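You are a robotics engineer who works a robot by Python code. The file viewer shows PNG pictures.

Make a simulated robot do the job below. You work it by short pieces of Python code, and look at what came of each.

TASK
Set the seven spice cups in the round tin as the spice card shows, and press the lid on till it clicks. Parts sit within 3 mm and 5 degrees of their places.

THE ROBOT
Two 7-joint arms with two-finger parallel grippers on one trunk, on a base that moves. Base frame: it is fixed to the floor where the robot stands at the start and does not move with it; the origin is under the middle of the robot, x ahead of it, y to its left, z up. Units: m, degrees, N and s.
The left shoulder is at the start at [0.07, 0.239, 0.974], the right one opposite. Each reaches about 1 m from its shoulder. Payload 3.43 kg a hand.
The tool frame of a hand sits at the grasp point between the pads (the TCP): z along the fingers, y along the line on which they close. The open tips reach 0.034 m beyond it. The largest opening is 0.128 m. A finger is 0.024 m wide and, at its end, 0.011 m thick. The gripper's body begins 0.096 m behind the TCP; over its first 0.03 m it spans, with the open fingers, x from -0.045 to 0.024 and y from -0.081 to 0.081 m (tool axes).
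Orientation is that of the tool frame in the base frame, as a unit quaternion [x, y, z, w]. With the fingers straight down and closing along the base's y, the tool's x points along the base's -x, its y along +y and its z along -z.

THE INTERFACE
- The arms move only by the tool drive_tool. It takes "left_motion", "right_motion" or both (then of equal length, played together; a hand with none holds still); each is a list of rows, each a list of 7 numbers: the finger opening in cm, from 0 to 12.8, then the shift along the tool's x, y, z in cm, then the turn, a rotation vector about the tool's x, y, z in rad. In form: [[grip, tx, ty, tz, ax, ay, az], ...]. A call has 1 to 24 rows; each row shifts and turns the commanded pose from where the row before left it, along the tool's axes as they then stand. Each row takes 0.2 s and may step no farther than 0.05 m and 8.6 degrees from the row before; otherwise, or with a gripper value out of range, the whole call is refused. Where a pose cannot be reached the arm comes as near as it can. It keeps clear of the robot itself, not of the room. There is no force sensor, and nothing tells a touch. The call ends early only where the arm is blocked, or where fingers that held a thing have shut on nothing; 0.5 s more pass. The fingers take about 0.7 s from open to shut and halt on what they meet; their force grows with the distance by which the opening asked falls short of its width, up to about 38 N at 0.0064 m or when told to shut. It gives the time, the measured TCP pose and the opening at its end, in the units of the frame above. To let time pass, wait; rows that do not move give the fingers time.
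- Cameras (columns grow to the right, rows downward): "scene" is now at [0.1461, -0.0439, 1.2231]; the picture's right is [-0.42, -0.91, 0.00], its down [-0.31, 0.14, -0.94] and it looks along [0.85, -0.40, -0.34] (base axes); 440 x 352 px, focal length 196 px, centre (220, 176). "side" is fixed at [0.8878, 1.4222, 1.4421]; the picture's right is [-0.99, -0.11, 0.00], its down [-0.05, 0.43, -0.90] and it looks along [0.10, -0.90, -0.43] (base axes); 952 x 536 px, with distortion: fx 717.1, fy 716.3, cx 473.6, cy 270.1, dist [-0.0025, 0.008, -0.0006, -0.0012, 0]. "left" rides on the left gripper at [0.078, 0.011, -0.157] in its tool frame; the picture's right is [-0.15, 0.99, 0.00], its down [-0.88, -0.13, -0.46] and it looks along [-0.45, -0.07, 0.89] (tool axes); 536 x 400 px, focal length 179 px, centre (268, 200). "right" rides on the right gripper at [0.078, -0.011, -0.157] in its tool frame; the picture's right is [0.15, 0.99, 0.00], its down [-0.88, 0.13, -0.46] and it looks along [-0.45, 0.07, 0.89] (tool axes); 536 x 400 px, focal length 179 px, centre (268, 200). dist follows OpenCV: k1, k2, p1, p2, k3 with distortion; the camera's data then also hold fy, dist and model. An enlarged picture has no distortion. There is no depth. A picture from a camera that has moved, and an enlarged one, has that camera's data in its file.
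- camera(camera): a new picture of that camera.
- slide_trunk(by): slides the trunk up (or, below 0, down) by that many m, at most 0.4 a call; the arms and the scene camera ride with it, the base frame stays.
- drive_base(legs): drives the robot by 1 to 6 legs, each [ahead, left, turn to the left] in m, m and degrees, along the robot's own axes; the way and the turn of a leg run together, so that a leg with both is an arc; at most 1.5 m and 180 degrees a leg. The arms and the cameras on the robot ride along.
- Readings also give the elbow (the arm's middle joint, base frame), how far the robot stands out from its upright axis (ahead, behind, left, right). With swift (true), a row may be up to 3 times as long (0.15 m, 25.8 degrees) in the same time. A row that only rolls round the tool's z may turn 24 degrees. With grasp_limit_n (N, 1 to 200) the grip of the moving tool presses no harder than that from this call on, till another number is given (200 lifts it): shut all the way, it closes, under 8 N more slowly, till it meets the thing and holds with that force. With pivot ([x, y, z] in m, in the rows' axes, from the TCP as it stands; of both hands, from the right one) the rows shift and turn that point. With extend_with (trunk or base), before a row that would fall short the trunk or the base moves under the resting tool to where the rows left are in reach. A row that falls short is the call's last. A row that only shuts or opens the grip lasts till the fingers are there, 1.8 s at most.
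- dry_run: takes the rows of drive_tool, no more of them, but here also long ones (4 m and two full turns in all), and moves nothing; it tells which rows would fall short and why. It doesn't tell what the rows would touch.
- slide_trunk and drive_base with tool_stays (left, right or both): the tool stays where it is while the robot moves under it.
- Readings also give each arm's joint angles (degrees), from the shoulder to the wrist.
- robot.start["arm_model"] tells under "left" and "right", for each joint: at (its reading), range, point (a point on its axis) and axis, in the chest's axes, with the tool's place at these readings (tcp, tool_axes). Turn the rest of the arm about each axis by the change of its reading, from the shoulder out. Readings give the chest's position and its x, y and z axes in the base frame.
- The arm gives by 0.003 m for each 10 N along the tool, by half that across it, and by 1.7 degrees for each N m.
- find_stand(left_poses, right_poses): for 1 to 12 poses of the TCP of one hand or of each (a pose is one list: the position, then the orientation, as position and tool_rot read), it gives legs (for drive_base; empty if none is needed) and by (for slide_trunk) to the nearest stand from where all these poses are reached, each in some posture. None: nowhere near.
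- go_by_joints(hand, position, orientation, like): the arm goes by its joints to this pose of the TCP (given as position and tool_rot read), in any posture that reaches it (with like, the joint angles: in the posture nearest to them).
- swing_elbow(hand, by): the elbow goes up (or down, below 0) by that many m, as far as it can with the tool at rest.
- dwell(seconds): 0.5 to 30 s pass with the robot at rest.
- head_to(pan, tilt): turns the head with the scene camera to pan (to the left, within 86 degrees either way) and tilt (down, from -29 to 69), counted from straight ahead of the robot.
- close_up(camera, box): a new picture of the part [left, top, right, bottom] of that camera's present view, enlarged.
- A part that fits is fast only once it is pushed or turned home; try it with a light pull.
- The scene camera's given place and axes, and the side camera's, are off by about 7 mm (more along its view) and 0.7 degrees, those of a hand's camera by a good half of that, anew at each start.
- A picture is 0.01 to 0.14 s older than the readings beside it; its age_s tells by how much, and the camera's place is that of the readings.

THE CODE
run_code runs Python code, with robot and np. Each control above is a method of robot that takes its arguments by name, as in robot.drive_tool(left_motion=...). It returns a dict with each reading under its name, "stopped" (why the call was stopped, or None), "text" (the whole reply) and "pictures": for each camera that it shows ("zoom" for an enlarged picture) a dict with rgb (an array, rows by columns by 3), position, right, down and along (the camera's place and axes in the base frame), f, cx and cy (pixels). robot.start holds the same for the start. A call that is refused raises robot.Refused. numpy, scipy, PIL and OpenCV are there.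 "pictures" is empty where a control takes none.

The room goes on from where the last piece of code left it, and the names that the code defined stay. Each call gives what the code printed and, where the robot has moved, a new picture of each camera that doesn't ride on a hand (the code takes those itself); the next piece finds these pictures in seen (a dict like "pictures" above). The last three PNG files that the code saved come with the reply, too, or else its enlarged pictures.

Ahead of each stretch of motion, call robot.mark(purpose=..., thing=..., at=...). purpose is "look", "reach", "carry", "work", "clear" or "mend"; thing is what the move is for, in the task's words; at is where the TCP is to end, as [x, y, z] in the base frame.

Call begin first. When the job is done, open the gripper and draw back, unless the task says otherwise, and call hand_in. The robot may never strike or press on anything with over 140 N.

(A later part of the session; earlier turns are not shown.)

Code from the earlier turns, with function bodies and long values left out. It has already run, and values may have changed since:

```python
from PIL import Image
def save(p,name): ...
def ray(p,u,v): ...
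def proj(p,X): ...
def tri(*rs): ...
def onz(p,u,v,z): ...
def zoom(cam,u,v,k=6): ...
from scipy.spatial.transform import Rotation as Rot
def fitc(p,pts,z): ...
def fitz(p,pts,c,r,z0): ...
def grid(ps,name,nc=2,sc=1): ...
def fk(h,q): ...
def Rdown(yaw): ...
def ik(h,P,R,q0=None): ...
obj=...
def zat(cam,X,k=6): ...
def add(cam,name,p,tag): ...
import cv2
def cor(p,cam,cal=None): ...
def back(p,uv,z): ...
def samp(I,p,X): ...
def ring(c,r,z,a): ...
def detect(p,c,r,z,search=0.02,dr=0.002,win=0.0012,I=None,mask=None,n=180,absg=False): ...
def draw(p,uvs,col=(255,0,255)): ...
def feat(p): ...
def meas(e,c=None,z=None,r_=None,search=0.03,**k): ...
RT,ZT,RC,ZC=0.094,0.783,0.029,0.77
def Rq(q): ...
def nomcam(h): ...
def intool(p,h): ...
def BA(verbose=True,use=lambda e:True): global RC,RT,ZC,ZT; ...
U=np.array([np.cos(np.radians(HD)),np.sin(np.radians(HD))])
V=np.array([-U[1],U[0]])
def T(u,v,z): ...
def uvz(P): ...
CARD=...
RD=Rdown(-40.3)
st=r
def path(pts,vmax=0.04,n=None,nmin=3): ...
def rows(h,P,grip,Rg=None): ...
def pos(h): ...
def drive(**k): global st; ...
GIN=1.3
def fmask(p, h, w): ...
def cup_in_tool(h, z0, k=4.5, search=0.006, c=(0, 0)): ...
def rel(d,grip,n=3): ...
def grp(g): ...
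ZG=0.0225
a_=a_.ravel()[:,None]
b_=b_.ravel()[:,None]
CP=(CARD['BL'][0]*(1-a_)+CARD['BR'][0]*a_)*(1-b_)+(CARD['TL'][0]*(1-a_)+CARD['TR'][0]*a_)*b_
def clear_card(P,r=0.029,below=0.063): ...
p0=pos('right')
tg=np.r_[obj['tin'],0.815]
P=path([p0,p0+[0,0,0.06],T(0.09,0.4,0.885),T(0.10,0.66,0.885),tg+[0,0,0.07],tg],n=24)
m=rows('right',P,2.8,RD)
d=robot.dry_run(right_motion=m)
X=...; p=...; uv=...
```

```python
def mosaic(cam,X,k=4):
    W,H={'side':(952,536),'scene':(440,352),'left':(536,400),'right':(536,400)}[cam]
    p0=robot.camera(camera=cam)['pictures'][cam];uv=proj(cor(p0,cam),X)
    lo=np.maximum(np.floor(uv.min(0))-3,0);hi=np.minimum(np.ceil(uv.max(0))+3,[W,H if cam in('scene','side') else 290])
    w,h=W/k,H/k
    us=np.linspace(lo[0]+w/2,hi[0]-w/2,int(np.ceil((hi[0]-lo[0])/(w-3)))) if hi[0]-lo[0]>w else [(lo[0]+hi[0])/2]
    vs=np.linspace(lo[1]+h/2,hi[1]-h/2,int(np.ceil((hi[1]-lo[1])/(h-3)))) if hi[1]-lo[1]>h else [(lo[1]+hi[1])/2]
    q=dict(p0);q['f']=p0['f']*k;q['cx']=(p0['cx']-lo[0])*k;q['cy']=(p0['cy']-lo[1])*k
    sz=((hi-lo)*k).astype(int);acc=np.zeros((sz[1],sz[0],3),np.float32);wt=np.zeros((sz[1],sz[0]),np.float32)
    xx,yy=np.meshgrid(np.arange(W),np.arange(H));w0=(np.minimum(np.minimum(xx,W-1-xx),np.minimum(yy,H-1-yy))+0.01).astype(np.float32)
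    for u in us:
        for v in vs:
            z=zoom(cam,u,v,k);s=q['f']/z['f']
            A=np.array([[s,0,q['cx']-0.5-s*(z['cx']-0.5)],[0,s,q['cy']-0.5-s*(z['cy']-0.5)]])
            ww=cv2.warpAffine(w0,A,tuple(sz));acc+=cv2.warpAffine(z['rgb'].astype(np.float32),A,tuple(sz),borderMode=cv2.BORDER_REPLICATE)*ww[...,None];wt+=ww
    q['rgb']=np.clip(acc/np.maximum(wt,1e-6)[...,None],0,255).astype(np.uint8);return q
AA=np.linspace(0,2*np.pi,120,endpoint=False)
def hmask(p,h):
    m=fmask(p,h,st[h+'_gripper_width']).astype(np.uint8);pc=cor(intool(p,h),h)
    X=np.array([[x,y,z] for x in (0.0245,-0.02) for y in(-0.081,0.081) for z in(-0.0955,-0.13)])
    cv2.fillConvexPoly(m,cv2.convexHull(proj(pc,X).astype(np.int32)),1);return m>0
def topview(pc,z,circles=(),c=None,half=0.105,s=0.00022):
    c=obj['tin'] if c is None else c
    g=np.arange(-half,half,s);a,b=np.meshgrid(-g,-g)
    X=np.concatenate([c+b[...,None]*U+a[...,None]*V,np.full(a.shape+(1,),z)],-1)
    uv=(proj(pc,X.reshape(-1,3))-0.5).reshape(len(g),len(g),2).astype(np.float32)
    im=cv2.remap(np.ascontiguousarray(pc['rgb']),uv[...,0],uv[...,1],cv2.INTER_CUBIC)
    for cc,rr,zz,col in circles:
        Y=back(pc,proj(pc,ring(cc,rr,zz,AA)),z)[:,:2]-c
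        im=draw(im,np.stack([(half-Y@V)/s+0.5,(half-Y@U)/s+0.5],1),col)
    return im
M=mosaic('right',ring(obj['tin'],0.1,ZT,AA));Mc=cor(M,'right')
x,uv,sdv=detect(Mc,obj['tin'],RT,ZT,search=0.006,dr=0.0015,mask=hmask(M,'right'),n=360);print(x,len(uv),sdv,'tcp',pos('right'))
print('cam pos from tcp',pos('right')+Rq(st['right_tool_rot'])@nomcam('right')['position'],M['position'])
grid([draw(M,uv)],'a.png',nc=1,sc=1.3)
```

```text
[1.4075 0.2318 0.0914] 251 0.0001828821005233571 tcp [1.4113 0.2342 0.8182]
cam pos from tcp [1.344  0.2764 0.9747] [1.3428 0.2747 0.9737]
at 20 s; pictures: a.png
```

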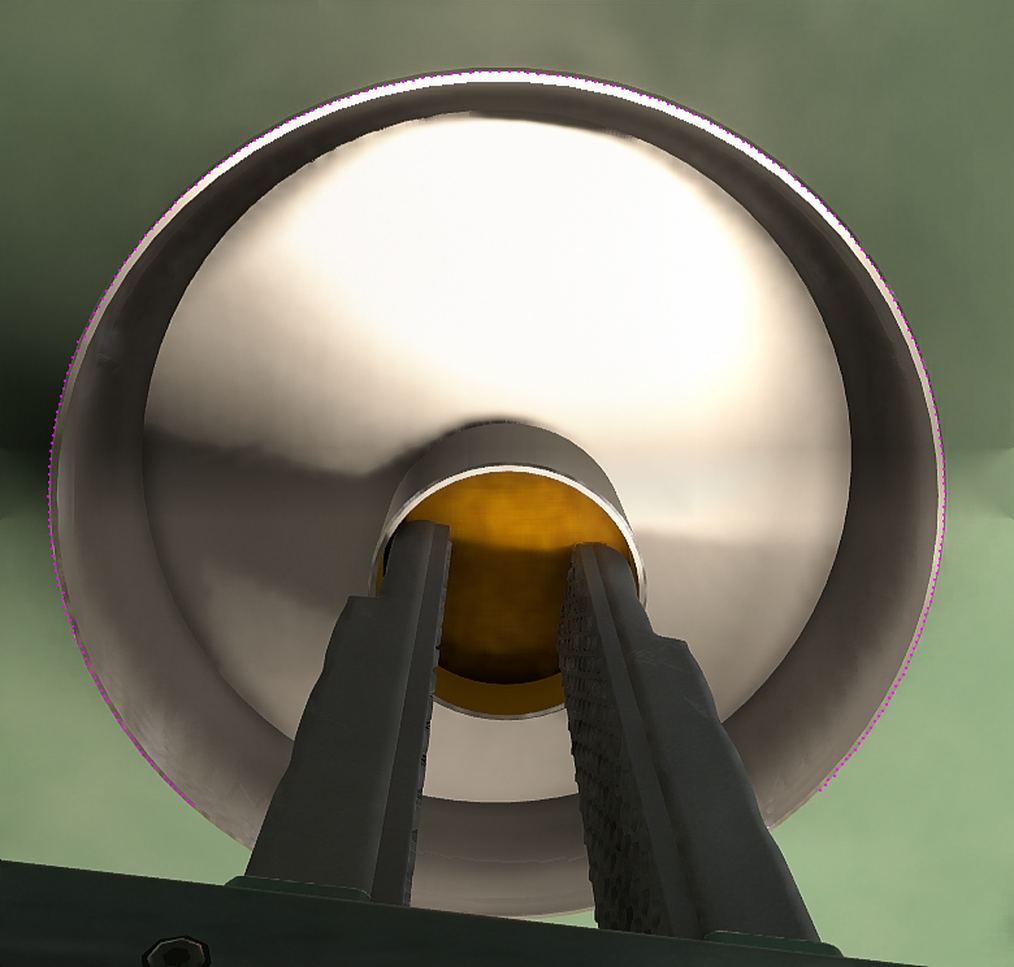

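```python
def toolpose(p,h):
    n=nomcam(h);Mw=np.array([p['right'],p['down'],p['along']]).T;Mt=np.array([n['right'],n['down'],n['along']]).T
    R=Rot.from_matrix(Mw@Mt.T).as_matrix();return np.array(p['position'])-R@n['position'],R
TIN=np.array(obj['tin']);RT=0.0917
def featc(p):
    a=np.asarray(p['rgb']).astype(np.float32)+25
    return 6*np.minimum(np.log(a[...,0])-np.log(a[...,1]),0.03)
def anchor(p,cam,mask=None):
    pc=cor(p,cam);x,uv,sdv=detect(pc,TIN,RT,ZT,search=0.006,dr=0.0015,mask=mask,n=360)
    X=np.r_[x[:2],ZT]
    if cam!='scene': X=pc['position']+(X-pc['position'])*RT/x[2]
    sh=np.r_[TIN,ZT]-X;pc['position']=pc['position']+sh
    print(cam,'anchor shift',np.round(sh*1000,2),'r',round(x[2]*1000,2),len(uv),round(sdv*1000,2))
    return pc,sh,uv
def loc(X): X=np.asarray(X);return np.round(np.r_[(X[:2]-TIN)@U,(X[:2]-TIN)@V,X[2:]]*1000,2)
pc,sh,uv=anchor(M,'right',hmask(M,'right'));tp,tR_=toolpose(M,'right');print('tcp',loc(tp+sh),'rim',loc(tp+sh+tR_@[0.0005,0.0003,0.025]))
sp=zat('scene',[*TIN,0.775],6);sc,sh2,uv2=anchor(sp,'scene')
rim=tp+sh+tR_@[0.0005,0.0003,0.025]
x,uv3,sdv=detect(sc,TIN,RC,rim[2],search=0.004,dr=0.0005);print('scene cup',loc(x),len(uv3),sdv)
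im=cv2.resize(sp['rgb'],None,fx=3,fy=3,interpolation=cv2.INTER_CUBIC)
im=draw(im,uv2*3);im=draw(im,proj(sc,ring(rim,0.0286,rim[2],AA))*3,(0,255,255));im=draw(im,proj(sc,ring(rim,0.0286,rim[2]-0.036,AA))*3,(0,255,255));im=draw(im,proj(sc,ring(TIN,0.090,0.741,AA))*3,(255,255,0))
grid([im],'a.png',nc=1)
im=cv2.resize(M['rgb'],None,fx=1.5,fy=1.5,interpolation=cv2.INTER_CUBIC)
for cc,rr,zz in [(rim,0.0286,rim[2]),(rim,0.0286,rim[2]-0.036),(TIN,0.090,0.741),(TIN,0.09,ZT)]: im=draw(im,proj(pc,ring(cc,rr,zz,AA))*1.5,(0,200,255))
grid([im],'b.png',nc=1)
```

```text
right anchor shift [1.91 1.06 0.52] r 91.44 252 0.19
tcp [  1.55   2.13 817.88] rim [  1.2    2.44 792.88]
scene anchor shift [ 0.26 -0.6   0.  ] r 92.08 242 0.26
scene cup [ 1.43  1.64 29.3 ] 119 0.00019926046665858633
at 20 s; pictures: a.png, b.png
```

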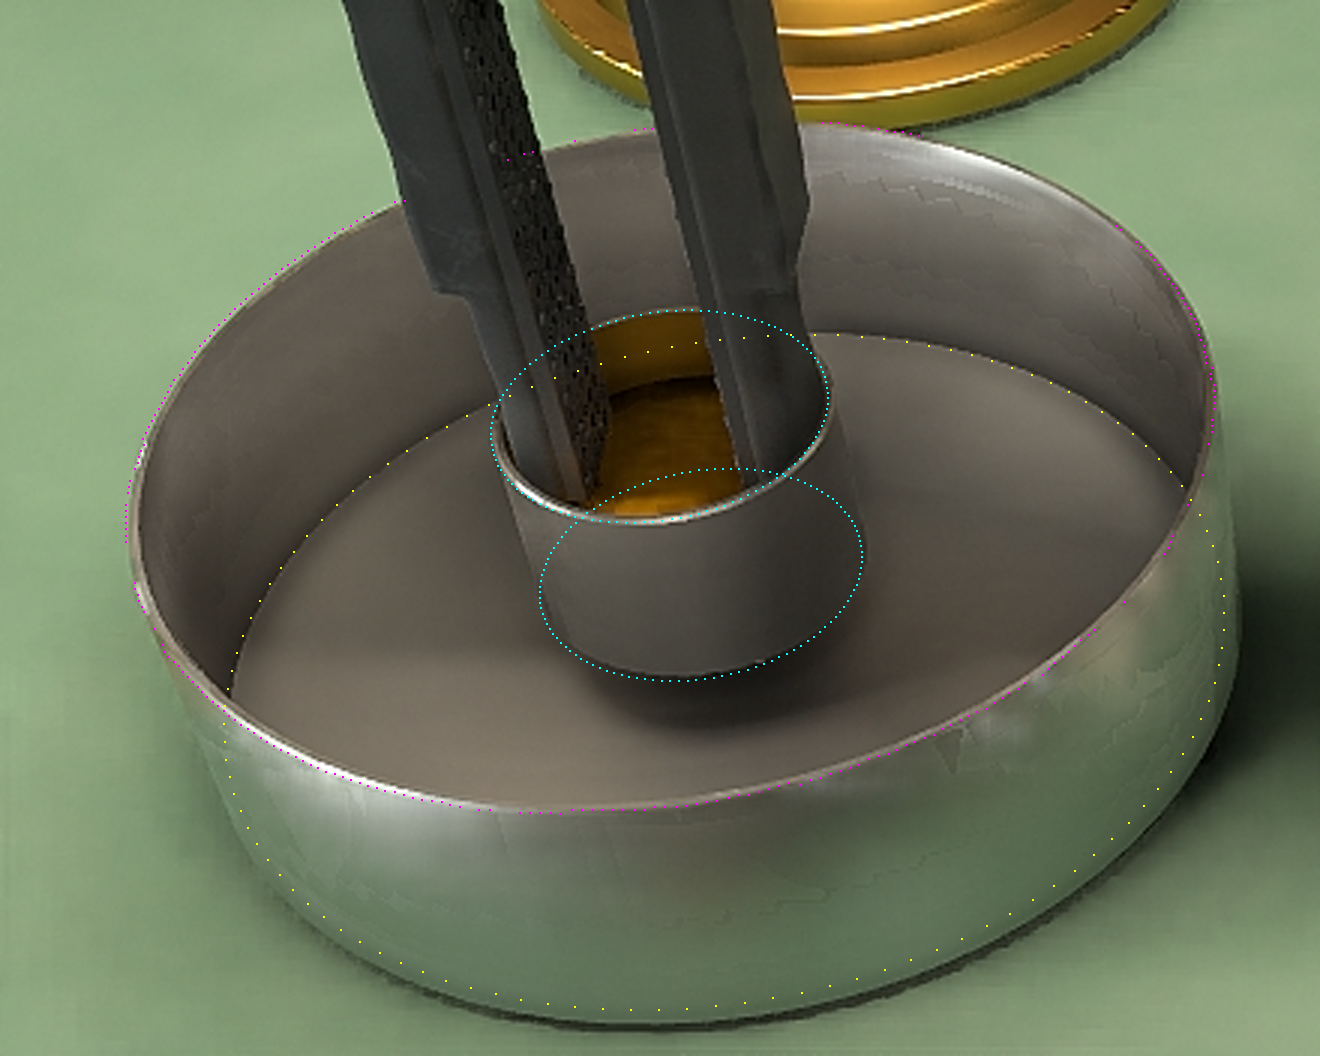

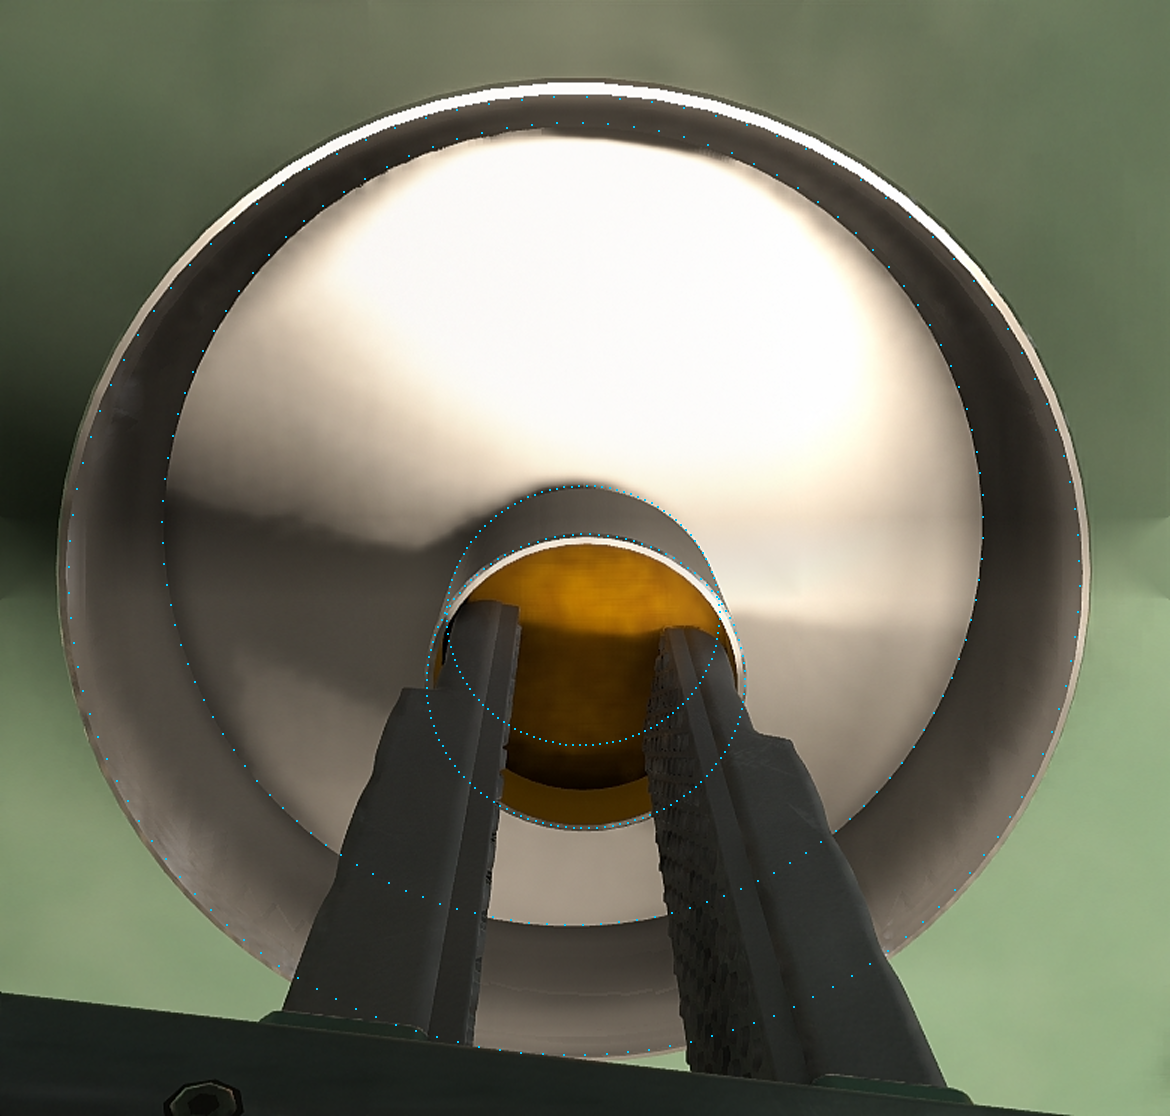

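```python
RING=0.0595
ANG=dict(chilli=30,coriander=-30,cumin=-90,fennel=-150,mustard=150,salt=90)
def place(n): return TIN.copy() if n=='turmeric' else TIN+RING*(np.cos(np.radians(ANG[n]))*U+np.sin(np.radians(ANG[n]))*V)
placed={}
def look(h,held,show=True):
    global M,pc,sc,sp
    M=mosaic(h,ring(TIN,0.1,ZT,AA));pc,sh,uv=anchor(M,h,hmask(M,h));tp,R=toolpose(M,h);tp=tp+sh
    rim=tp+R@held;bot=tp+R@(np.array(held)+[0,0,0.0365]);print('tcp',loc(tp),'rim',loc(rim),'bottom',loc(bot))
    sp=zat('scene',[*TIN,0.785],6);sc,sh2,uv2=anchor(sp,'scene')
    cs=[(rim,0.0286,rim[2],(0,255,255)),(bot,0.0286,bot[2]+0.0008,(0,255,255)),(TIN,0.09,ZT,(255,0,255)),(TIN,0.09,0.741,(255,0,255))]+[(c,0.0286,0.7777,(0,80,255)) for c in placed.values()]
    ims=[]
    for q,k in((pc,1.2),(sc,2.3)):
        im=cv2.resize(q['rgb'],None,fx=k,fy=k,interpolation=cv2.INTER_CUBIC)
        for cc,rr,zz,col in cs: im=draw(im,proj(q,ring(cc,rr,zz,AA[::1 if rr>0.05 else 2]))*k,col)
        ims.append(im)
    if show: grid(ims,'a.png',nc=2)
    return tp,R,rim,bot
drive(right_motion=rel([0.0013,-0.0021,0.0153],2.8,n=4))
held=[0.0005,0.0003,0.025]
tp,R,rim,bot=look('right',held)
```

```text
right [1.4092, 0.2336, 0.8036] rot err [ 0.03 -0.25  0.05] w 0.0257 q [102.6, -7.7, -98.8, 66.3, -74.8, 85.3, -107.4] elbow [0.0983 0.478  1.0597]
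t 20.6 stopped None chest [0.8372, 0.5069, 0.9724] {"right joints allow a turn about the tool's z of": [300.0, -60.0]}
right anchor shift [ 0.71 -0.33  0.35] r 91.51 244 0.19
tcp [ -0.2    0.03 804.51] rim [ -0.55   0.36 779.51] bottom [ -0.34   0.39 743.01]
scene anchor shift [ 0.21 -0.65  0.  ] r 92.08 246 0.26
at 21 s; pictures: scene, side
```

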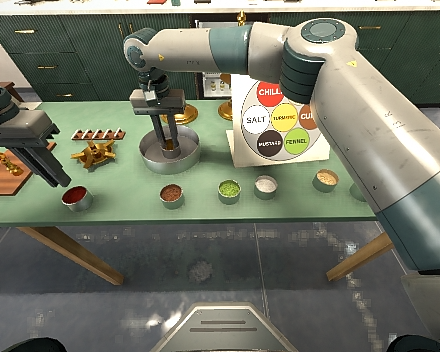

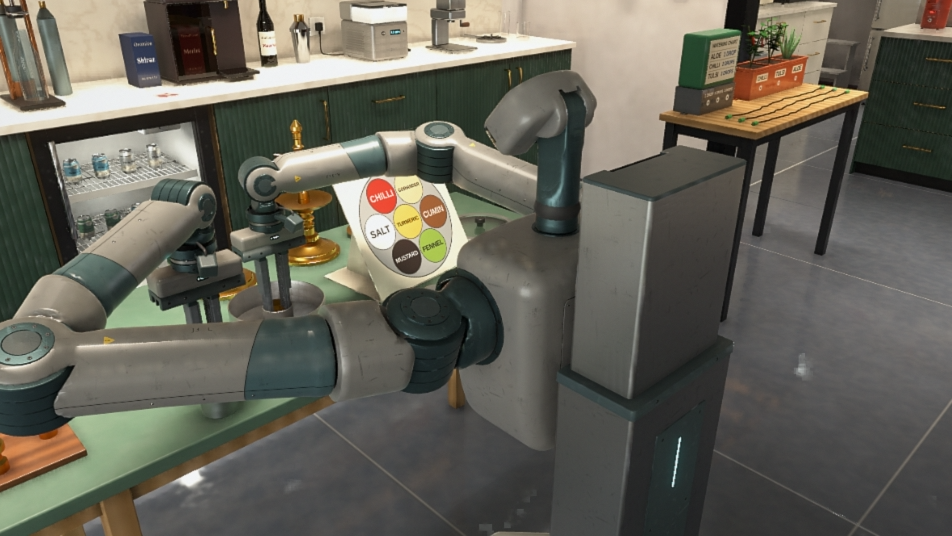

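View /workdir/runs/start0/a.png

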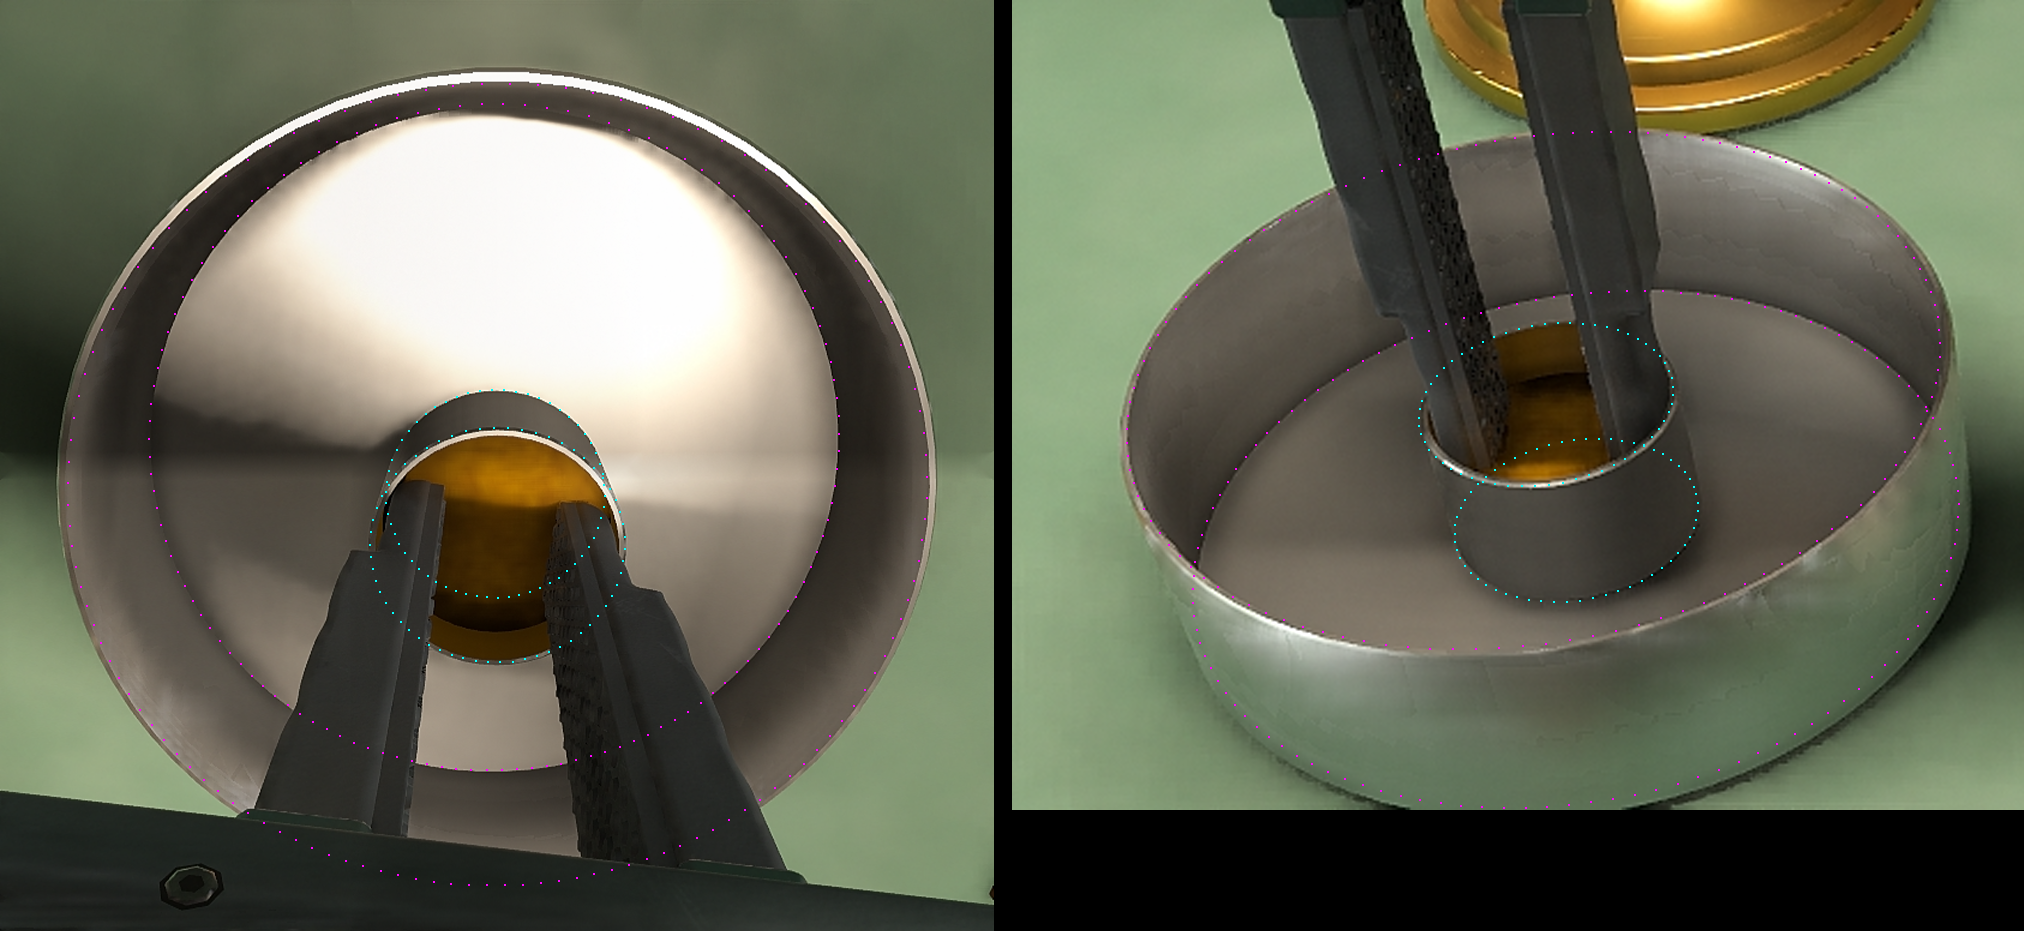

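```python
_g=grid
def grid(ps,name,nc=2,sc=1):
    _g(ps,name,nc,sc);im=Image.open(name)
    if im.width>1900: im.resize((1900,int(im.height*1900/im.width)),Image.LANCZOS).save(name)
drive(right_motion=rel([0,0,0.0022],2.8,n=2)+grp(GIN))
tp,R,rim,bot=look('right',held)
x,uv,sdv=detect(pc,TIN,RC,0.778,search=0.003,dr=0.001,mask=hmask(M,'right'));print(loc(x),len(uv))
x,uv,sdv=detect(sc,TIN,RC,0.778,search=0.003,dr=0.001);print(loc(x),len(uv))
```

```text
right [1.4075, 0.2328, 0.8023] rot err [-0.04 -0.11  0.05] w 0.0145 q [102.3, -7.6, -98.9, 66.3, -74.8, 85.3, -107.5] elbow [0.0998 0.4749 1.0573]
t 21.9 stopped None chest [0.837, 0.5069, 0.9723] {"right joints allow a turn about the tool's z of": [300.0, -60.0]}
right anchor shift [0.6  1.35 0.13] r 91.63 252 0.18
tcp [ -0.12  -1.   801.92] rim [ -0.49  -0.69 776.92] bottom [ -0.31  -0.68 740.42]
scene anchor shift [ 0.14 -0.05  0.  ] r 92.44 243 0.24
[ 0.51  0.54 28.6 ] 59
[ 0.36  0.47 28.8 ] 118
at 22 s; pictures: scene, side, a.png
```

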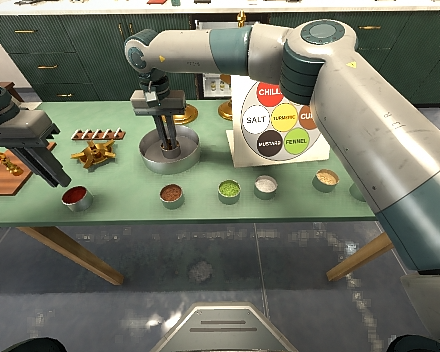

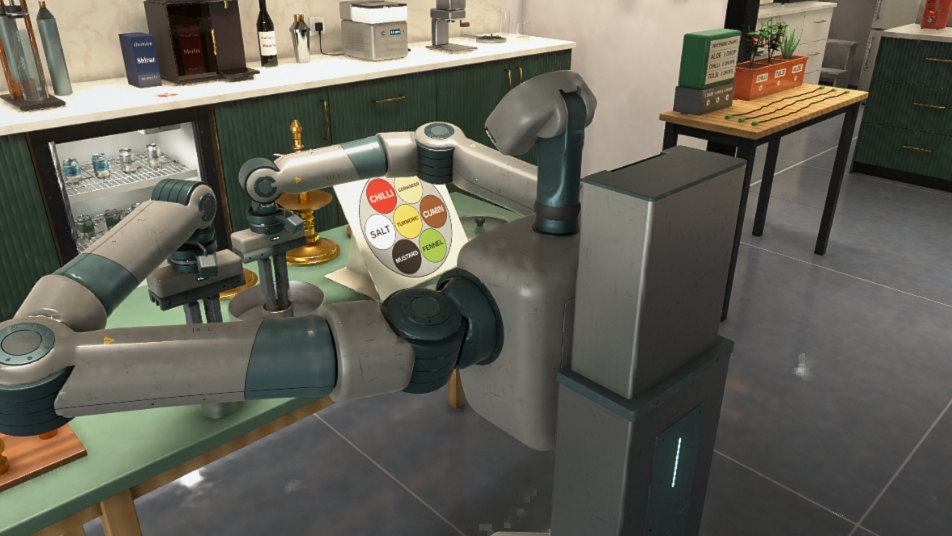

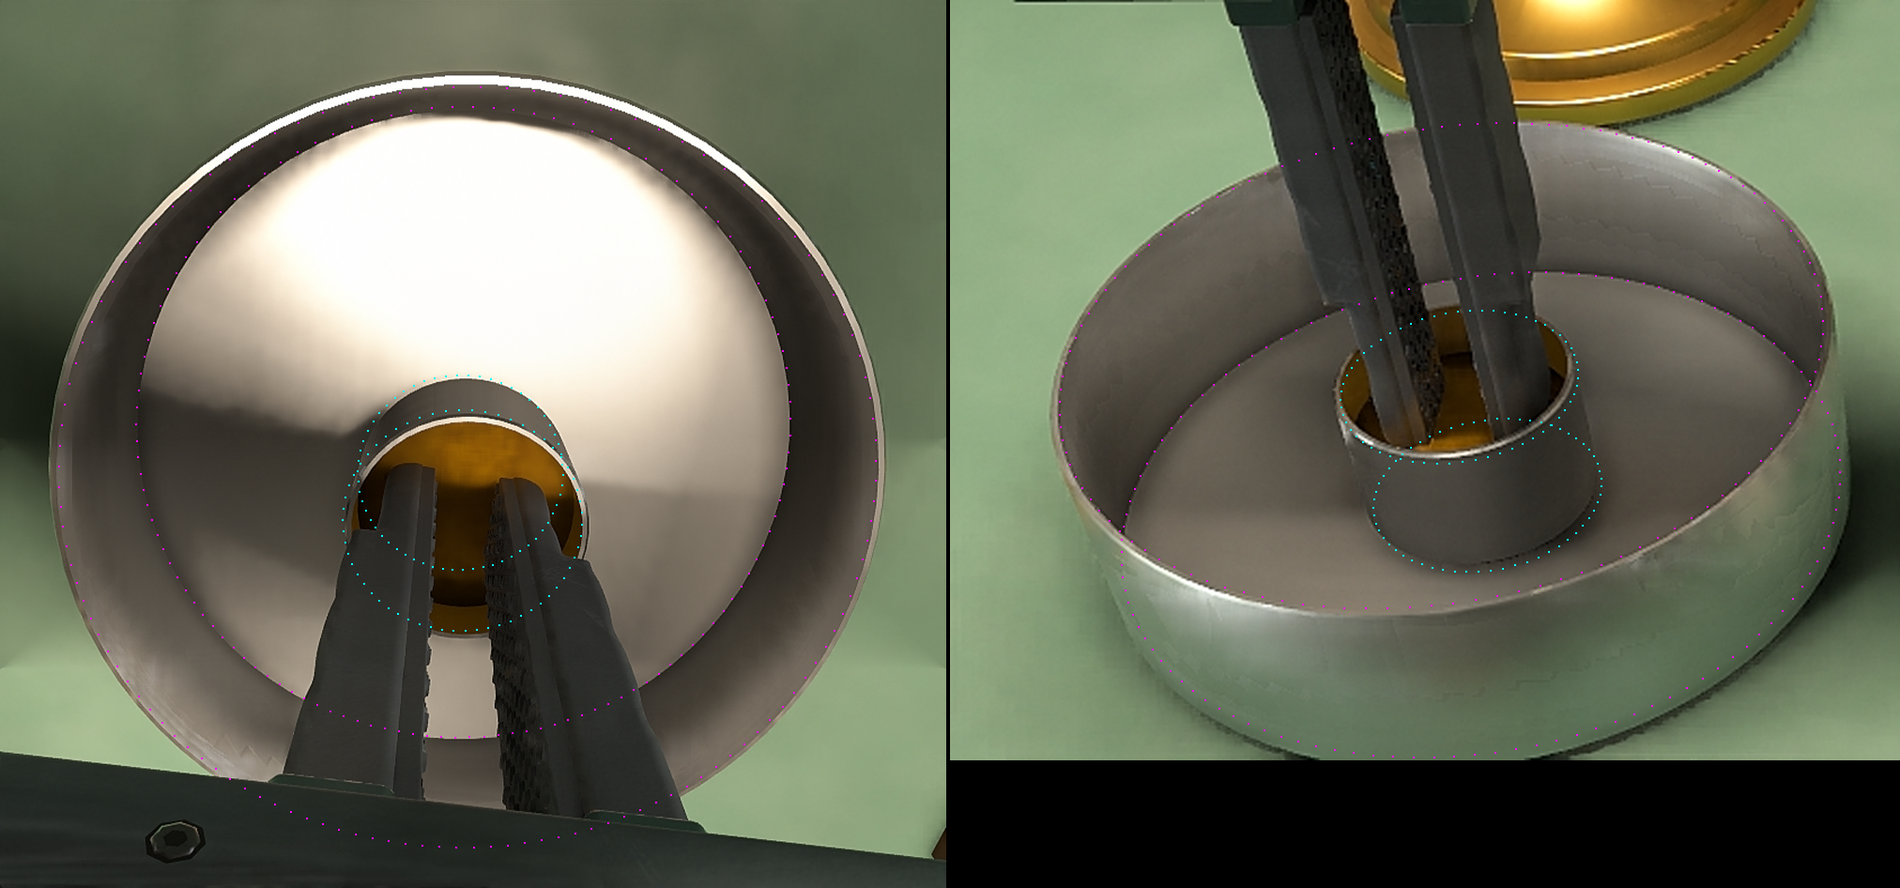

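```python
placed['turmeric']=TIN+0.0004*U+0.0005*V;ZS=0.778
def up(p,z): return np.r_[p[:2],z]
p0=pos('right');tg=np.r_[obj['coriander'],0.821]
P=path([p0,up(p0,0.815),up(p0,0.865),T(0.10,0.66,0.865),up(tg,0.865),tg],n=20);print(clear_card(P,0.025,0.035))
robot.mark(purpose='reach',thing='coriander cup',at=[*map(float,obj['coriander']),0.797])
drive(right_motion=rows('right',P,GIN,RD));print(tg)
def hover(h):
    global X
    p0=robot.camera(camera=h)['pictures'][h];tp,R=toolpose(p0,h);z=(tp[2]+pos(h)[2])/2;print('tcp by picture',tp)
    X,p,uv=cup_in_tool(h,z-ZC);grid([draw(p,uv),p0,zat('scene',[*TIN,0.78],5)],'a.png',nc=3,sc=1.1)
hover('right')
```

```text
(np.float64(0.091), np.float64(0.082))
right [1.0188, -0.0249, 0.8188] rot err [ 0.03 -0.25  0.05] w 0.0144 q [108.9, 57.0, -99.7, 124.3, -78.4, 89.2, -113.5] elbow [-0.068   0.0473  1.0529]
t 26.9 stopped None chest [0.8357, 0.5051, 0.9725] {"right joints allow a turn about the tool's z of": [290.0, -60.0]}
[ 1.0171 -0.0229  0.821 ]
tcp by picture [ 1.0176 -0.0246  0.8182]
in tool: at z0 [ 3.4381  0.8421 43.8529] r 28.98 by radius [ 4.127   0.6992 41.9461] 81 0.15
at 27 s; pictures: scene, side, a.png
```

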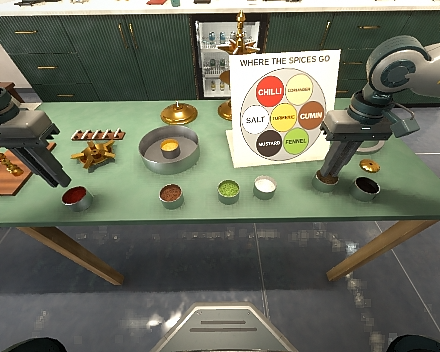

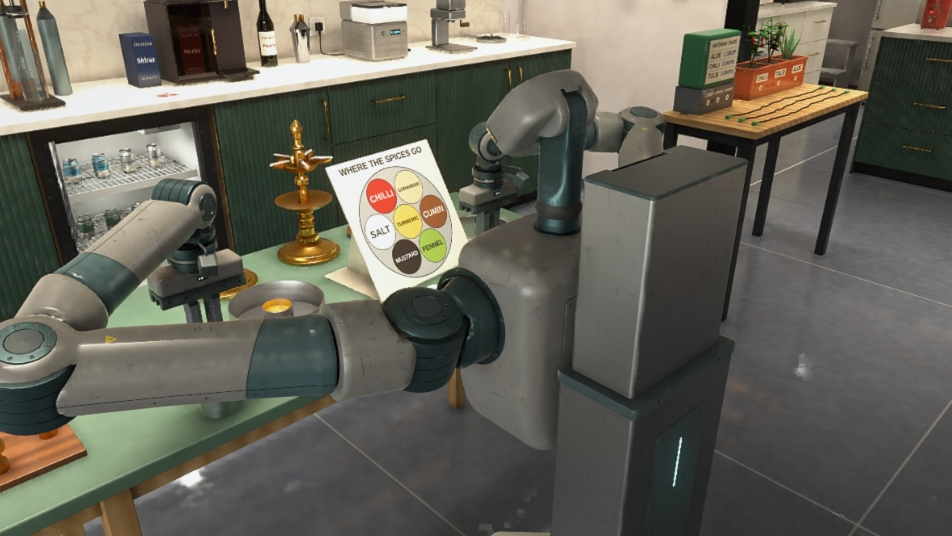

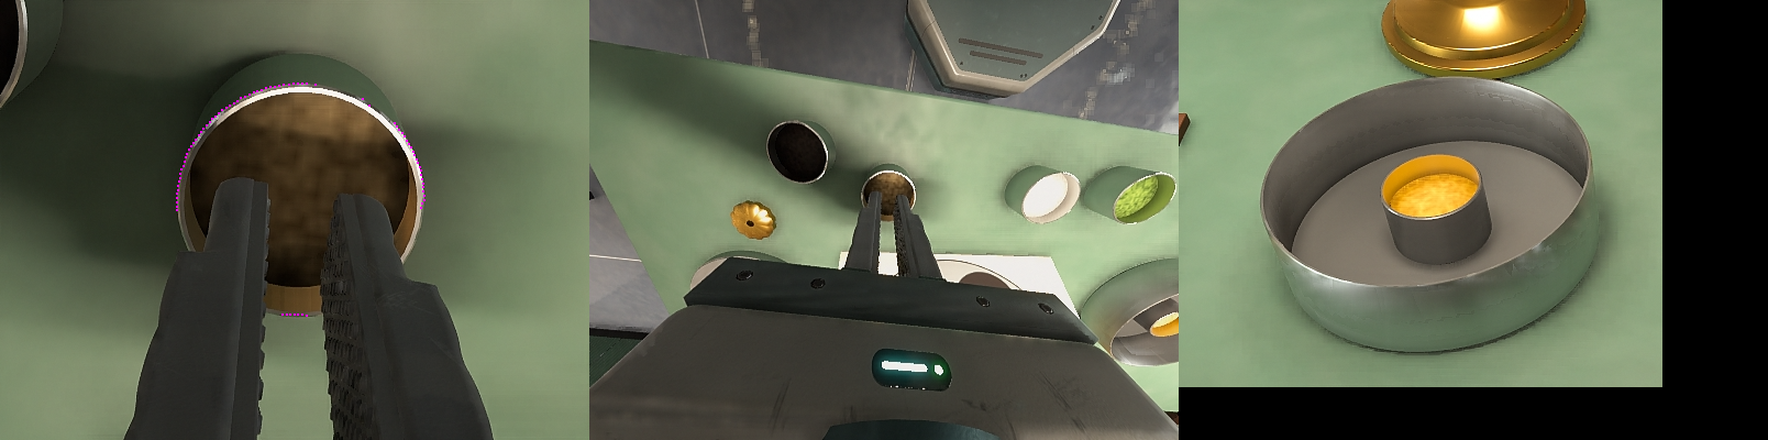

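```python
ZG=0.0235
def grasp(h):
    global X,held
    drive(**{h+'_motion':rel([X[0],X[1],X[2]-ZG],GIN)+grp(2.8)},grasp_limit_n=12)
    p0=robot.camera(camera=h)['pictures'][h];tp,R=toolpose(p0,h);z=(tp[2]+pos(h)[2])/2
    X,p,uv=cup_in_tool(h,z-ZC,k=4);held=X.copy()
    grid([draw(p,uv),zat('scene',up(tp,0.78))],'b.png',nc=2,sc=1.3)
grasp('right')
def to_chest(P,R):
    A=np.array(st['chest axes']).T;return A.T@(P-np.array(st['chest position'])),A.T@R
q,e=ik('right',*to_chest(np.r_[place('coriander'),0.802],RD),q0=[102.3,-7.6,-98.9,66.3,-74.8,85.3,-107.5]);print(q,e)
J=fk('right',q)[2]@np.array(st['chest axes'])+st['chest position']
seg=np.vstack([np.linspace(J[3],J[4],10),np.linspace(J[4],J[5],20)]);print('forearm axis to card',np.linalg.norm(seg[:,None]-CP[None],axis=2).min())
```

```text
right [1.0175, -0.0214, 0.7997] rot err [-0.12 -0.32 -0.06] w 0.0261 q [106.9, 57.2, -100.3, 125.5, -80.6, 87.7, -112.6] elbow [-0.0657  0.0426  1.0395]
t 28.0 stopped None chest [0.8355, 0.5055, 0.9727] {"right joints allow a turn about the tool's z of": [290.0, -60.0]}
in tool: at z0 [-0.4502  0.3834 25.0096] r 28.86 by radius [-0.0408  0.3053 24.0378] 56 0.1
[ 100.6451   -7.7461  -99.4064   55.4359  -75.0671   87.1709 -118.0142] 0.0009007877930435384
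forearm axis to card 0.10794178328228789
at 28 s; pictures: scene, side, b.png
```

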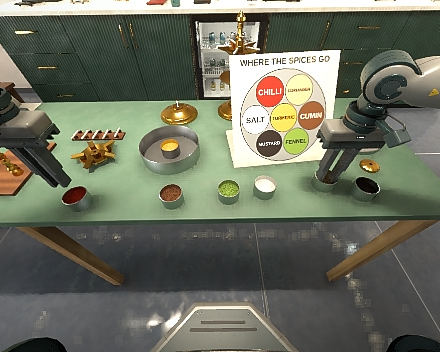

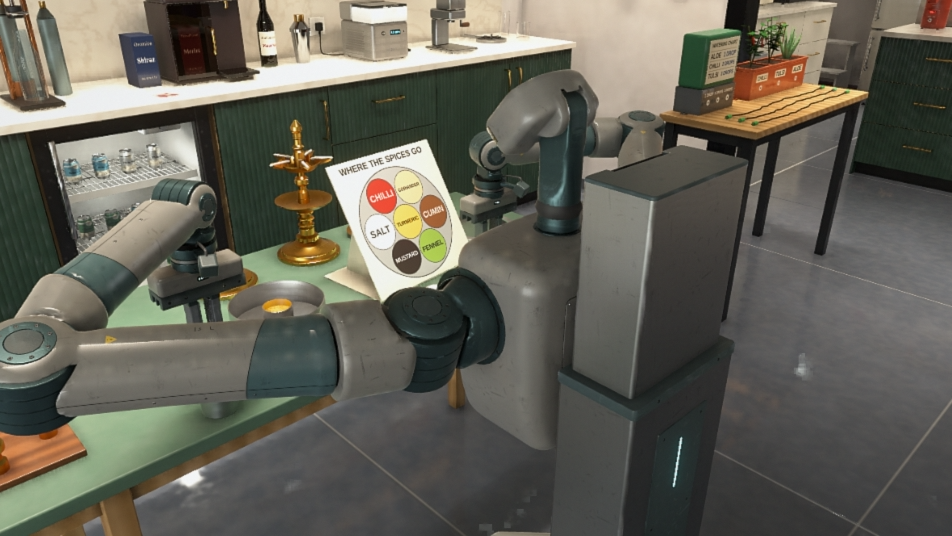

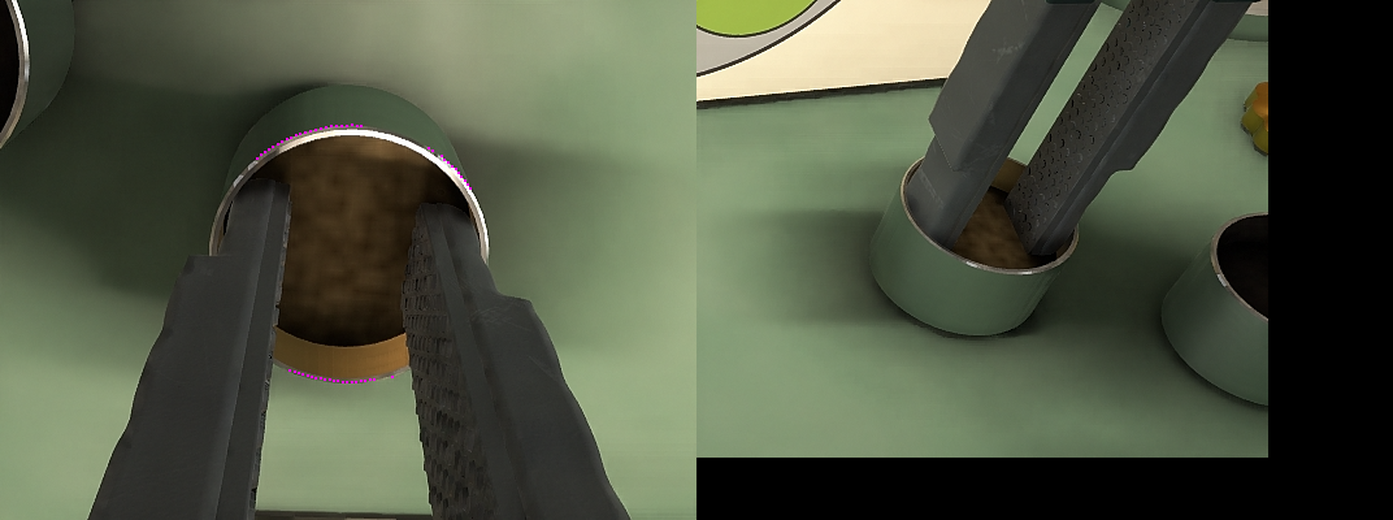

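```python
def carry(h,n,via,nr):
    global tp,R,rim,bot
    p0=pos(h);tg=np.r_[place(n),0.859]
    P=path([p0,up(p0,0.82),up(p0,0.88),*via,up(tg,0.882),tg],n=nr);print('card',clear_card(P),'step',np.linalg.norm(np.diff(P,axis=0),axis=1).max())
    m=rows(h,P,2.8,RD);d=robot.dry_run(**{h+'_motion':m})
    assert 'every row' in d['text'] and min(clear_card(P))>0.025,d['text']
    robot.mark(purpose='carry',thing=n+' cup',at=[*map(float,place(n)),0.803])
    drive(**{h+'_motion':m})
    tp,R,rim,bot=look(h,held);print('goal',loc(place(n)))
carry('right','coriander',[T(0.10,0.68,0.882)],21)
```

```text
card (np.float64(0.075), np.float64(0.058)) step 0.03536571960314134
right [1.4321, 0.1773, 0.8549] rot err [0.08 0.22 0.05] w 0.026 q [104.5, -8.4, -96.8, 53.2, -73.4, 91.6, -118.9] elbow [0.0933 0.4824 1.0772]
t 33.3 stopped None chest [0.8367, 0.506, 0.9751] {"right joints allow a turn about the tool's z of": [310.0, -50.0]}
right anchor shift [0.96 0.67 0.43] r 91.52 293 0.11
tcp [ 52.67 -28.76 855.43] rim [ 53.1  -28.48 830.42] bottom [ 53.08 -28.64 793.92]
scene anchor shift [0.04 0.05 0.  ] r 92.38 272 0.24
goal [ 51.53 -29.75]
at 33 s; pictures: scene, side, a.png
```

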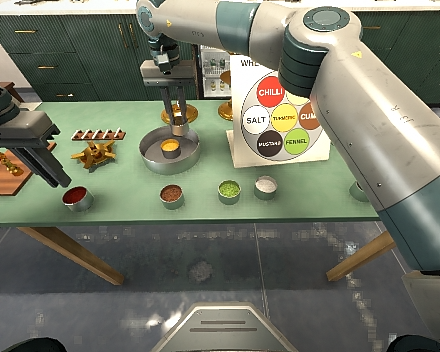

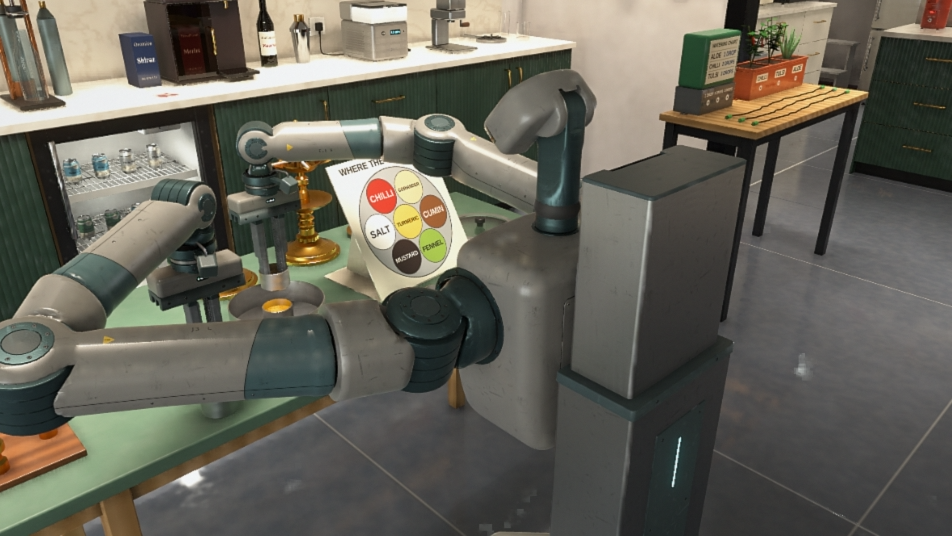

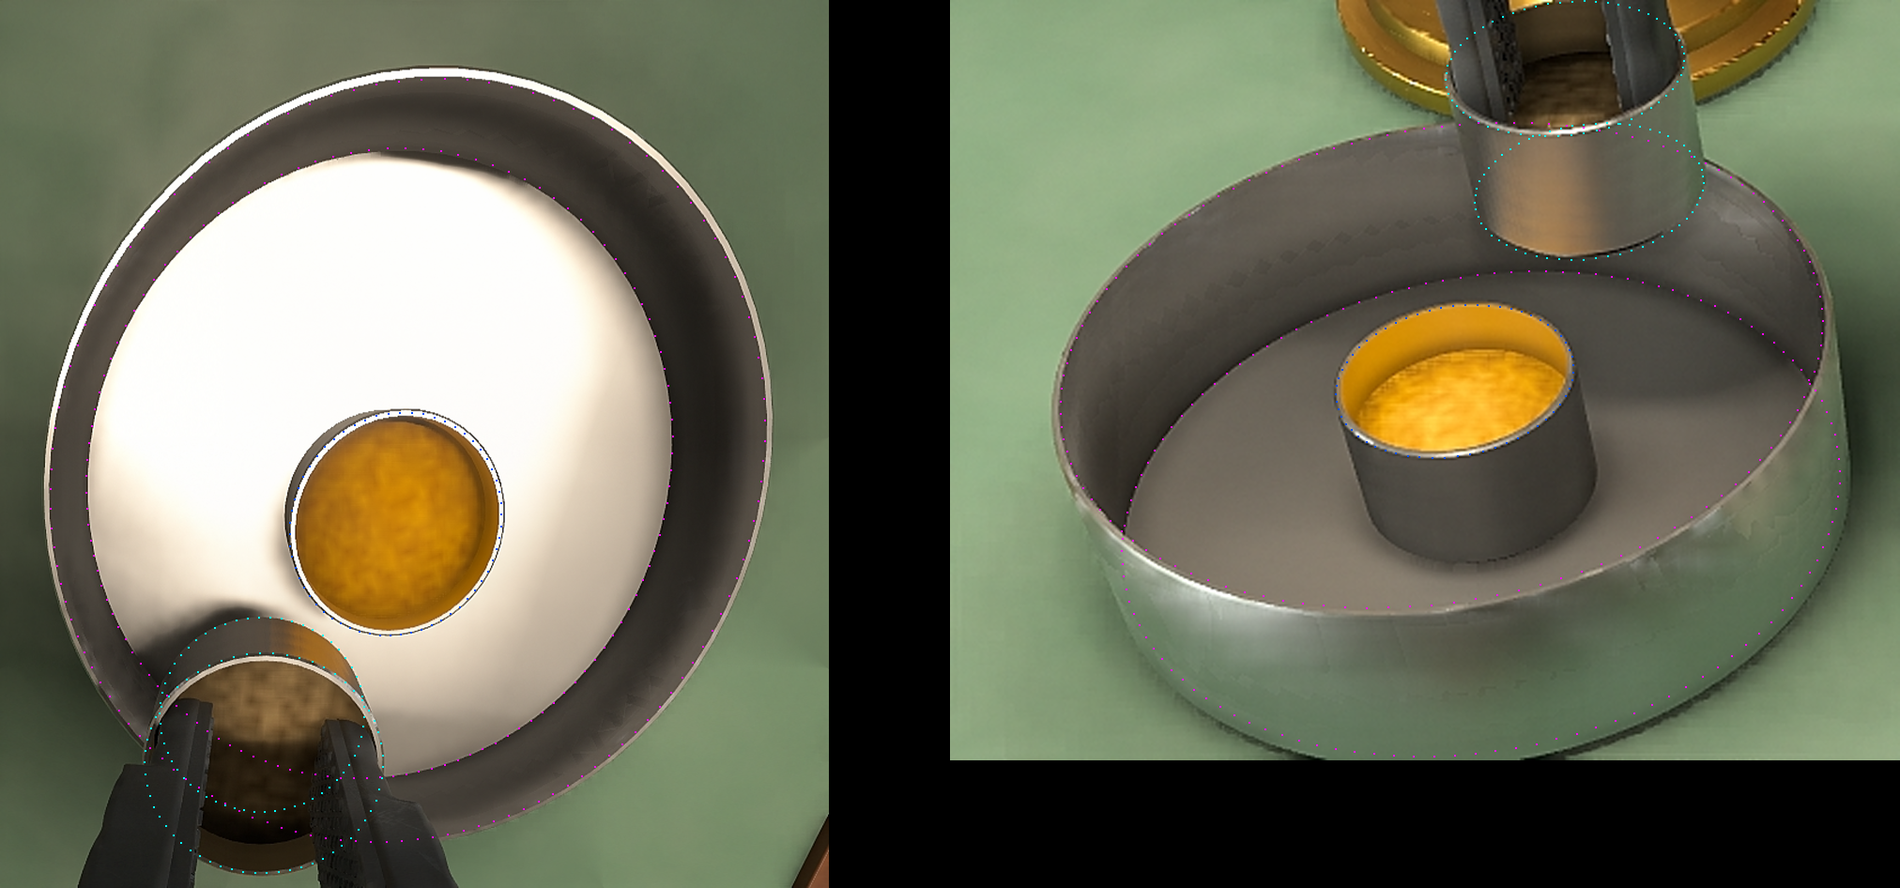

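```python
def lower(h,goal,zb=0.7445,nr=7):
    global tp,R,rim,bot
    d=np.r_[goal-(bot[:2]+rim[:2])/2,zb-bot[2]]
    fz=np.array([0.04,0.14,0.32,0.55,0.77,0.93,1.0]);fl=np.array([0.7,1,1,1,1,1,1])
    P=np.c_[np.outer(fl,d[:2]),fz*d[2]];D=np.diff(np.vstack([np.zeros(3),P]),axis=0)@R*100
    drive(**{h+'_motion':[[2.8,*map(float,x),0.,0.,0.] for x in D]})
    tp,R,rim,bot=look(h,held);print('goal',loc(goal))
lower('right',place('coriander'))
```

```text
right [1.4277, 0.1757, 0.8072] rot err [0.08 0.22 0.05] w 0.026 q [101.1, -7.1, -98.4, 57.2, -75.7, 87.9, -116.7] elbow [0.1044 0.4747 1.0478]
t 35.2 stopped None chest [0.8367, 0.5059, 0.9751] {"right joints allow a turn about the tool's z of": [310.0, -50.0]}
right anchor shift [0.23 1.35 0.32] r 91.53 291 0.16
tcp [ 49.81 -31.02 807.1 ] rim [ 50.3  -30.7  782.09] bottom [ 50.35 -30.79 745.59]
scene anchor shift [-0.06  0.11  0.  ] r 92.38 260 0.23
goal [ 51.53 -29.75]
at 35 s; pictures: scene, side, a.png
```

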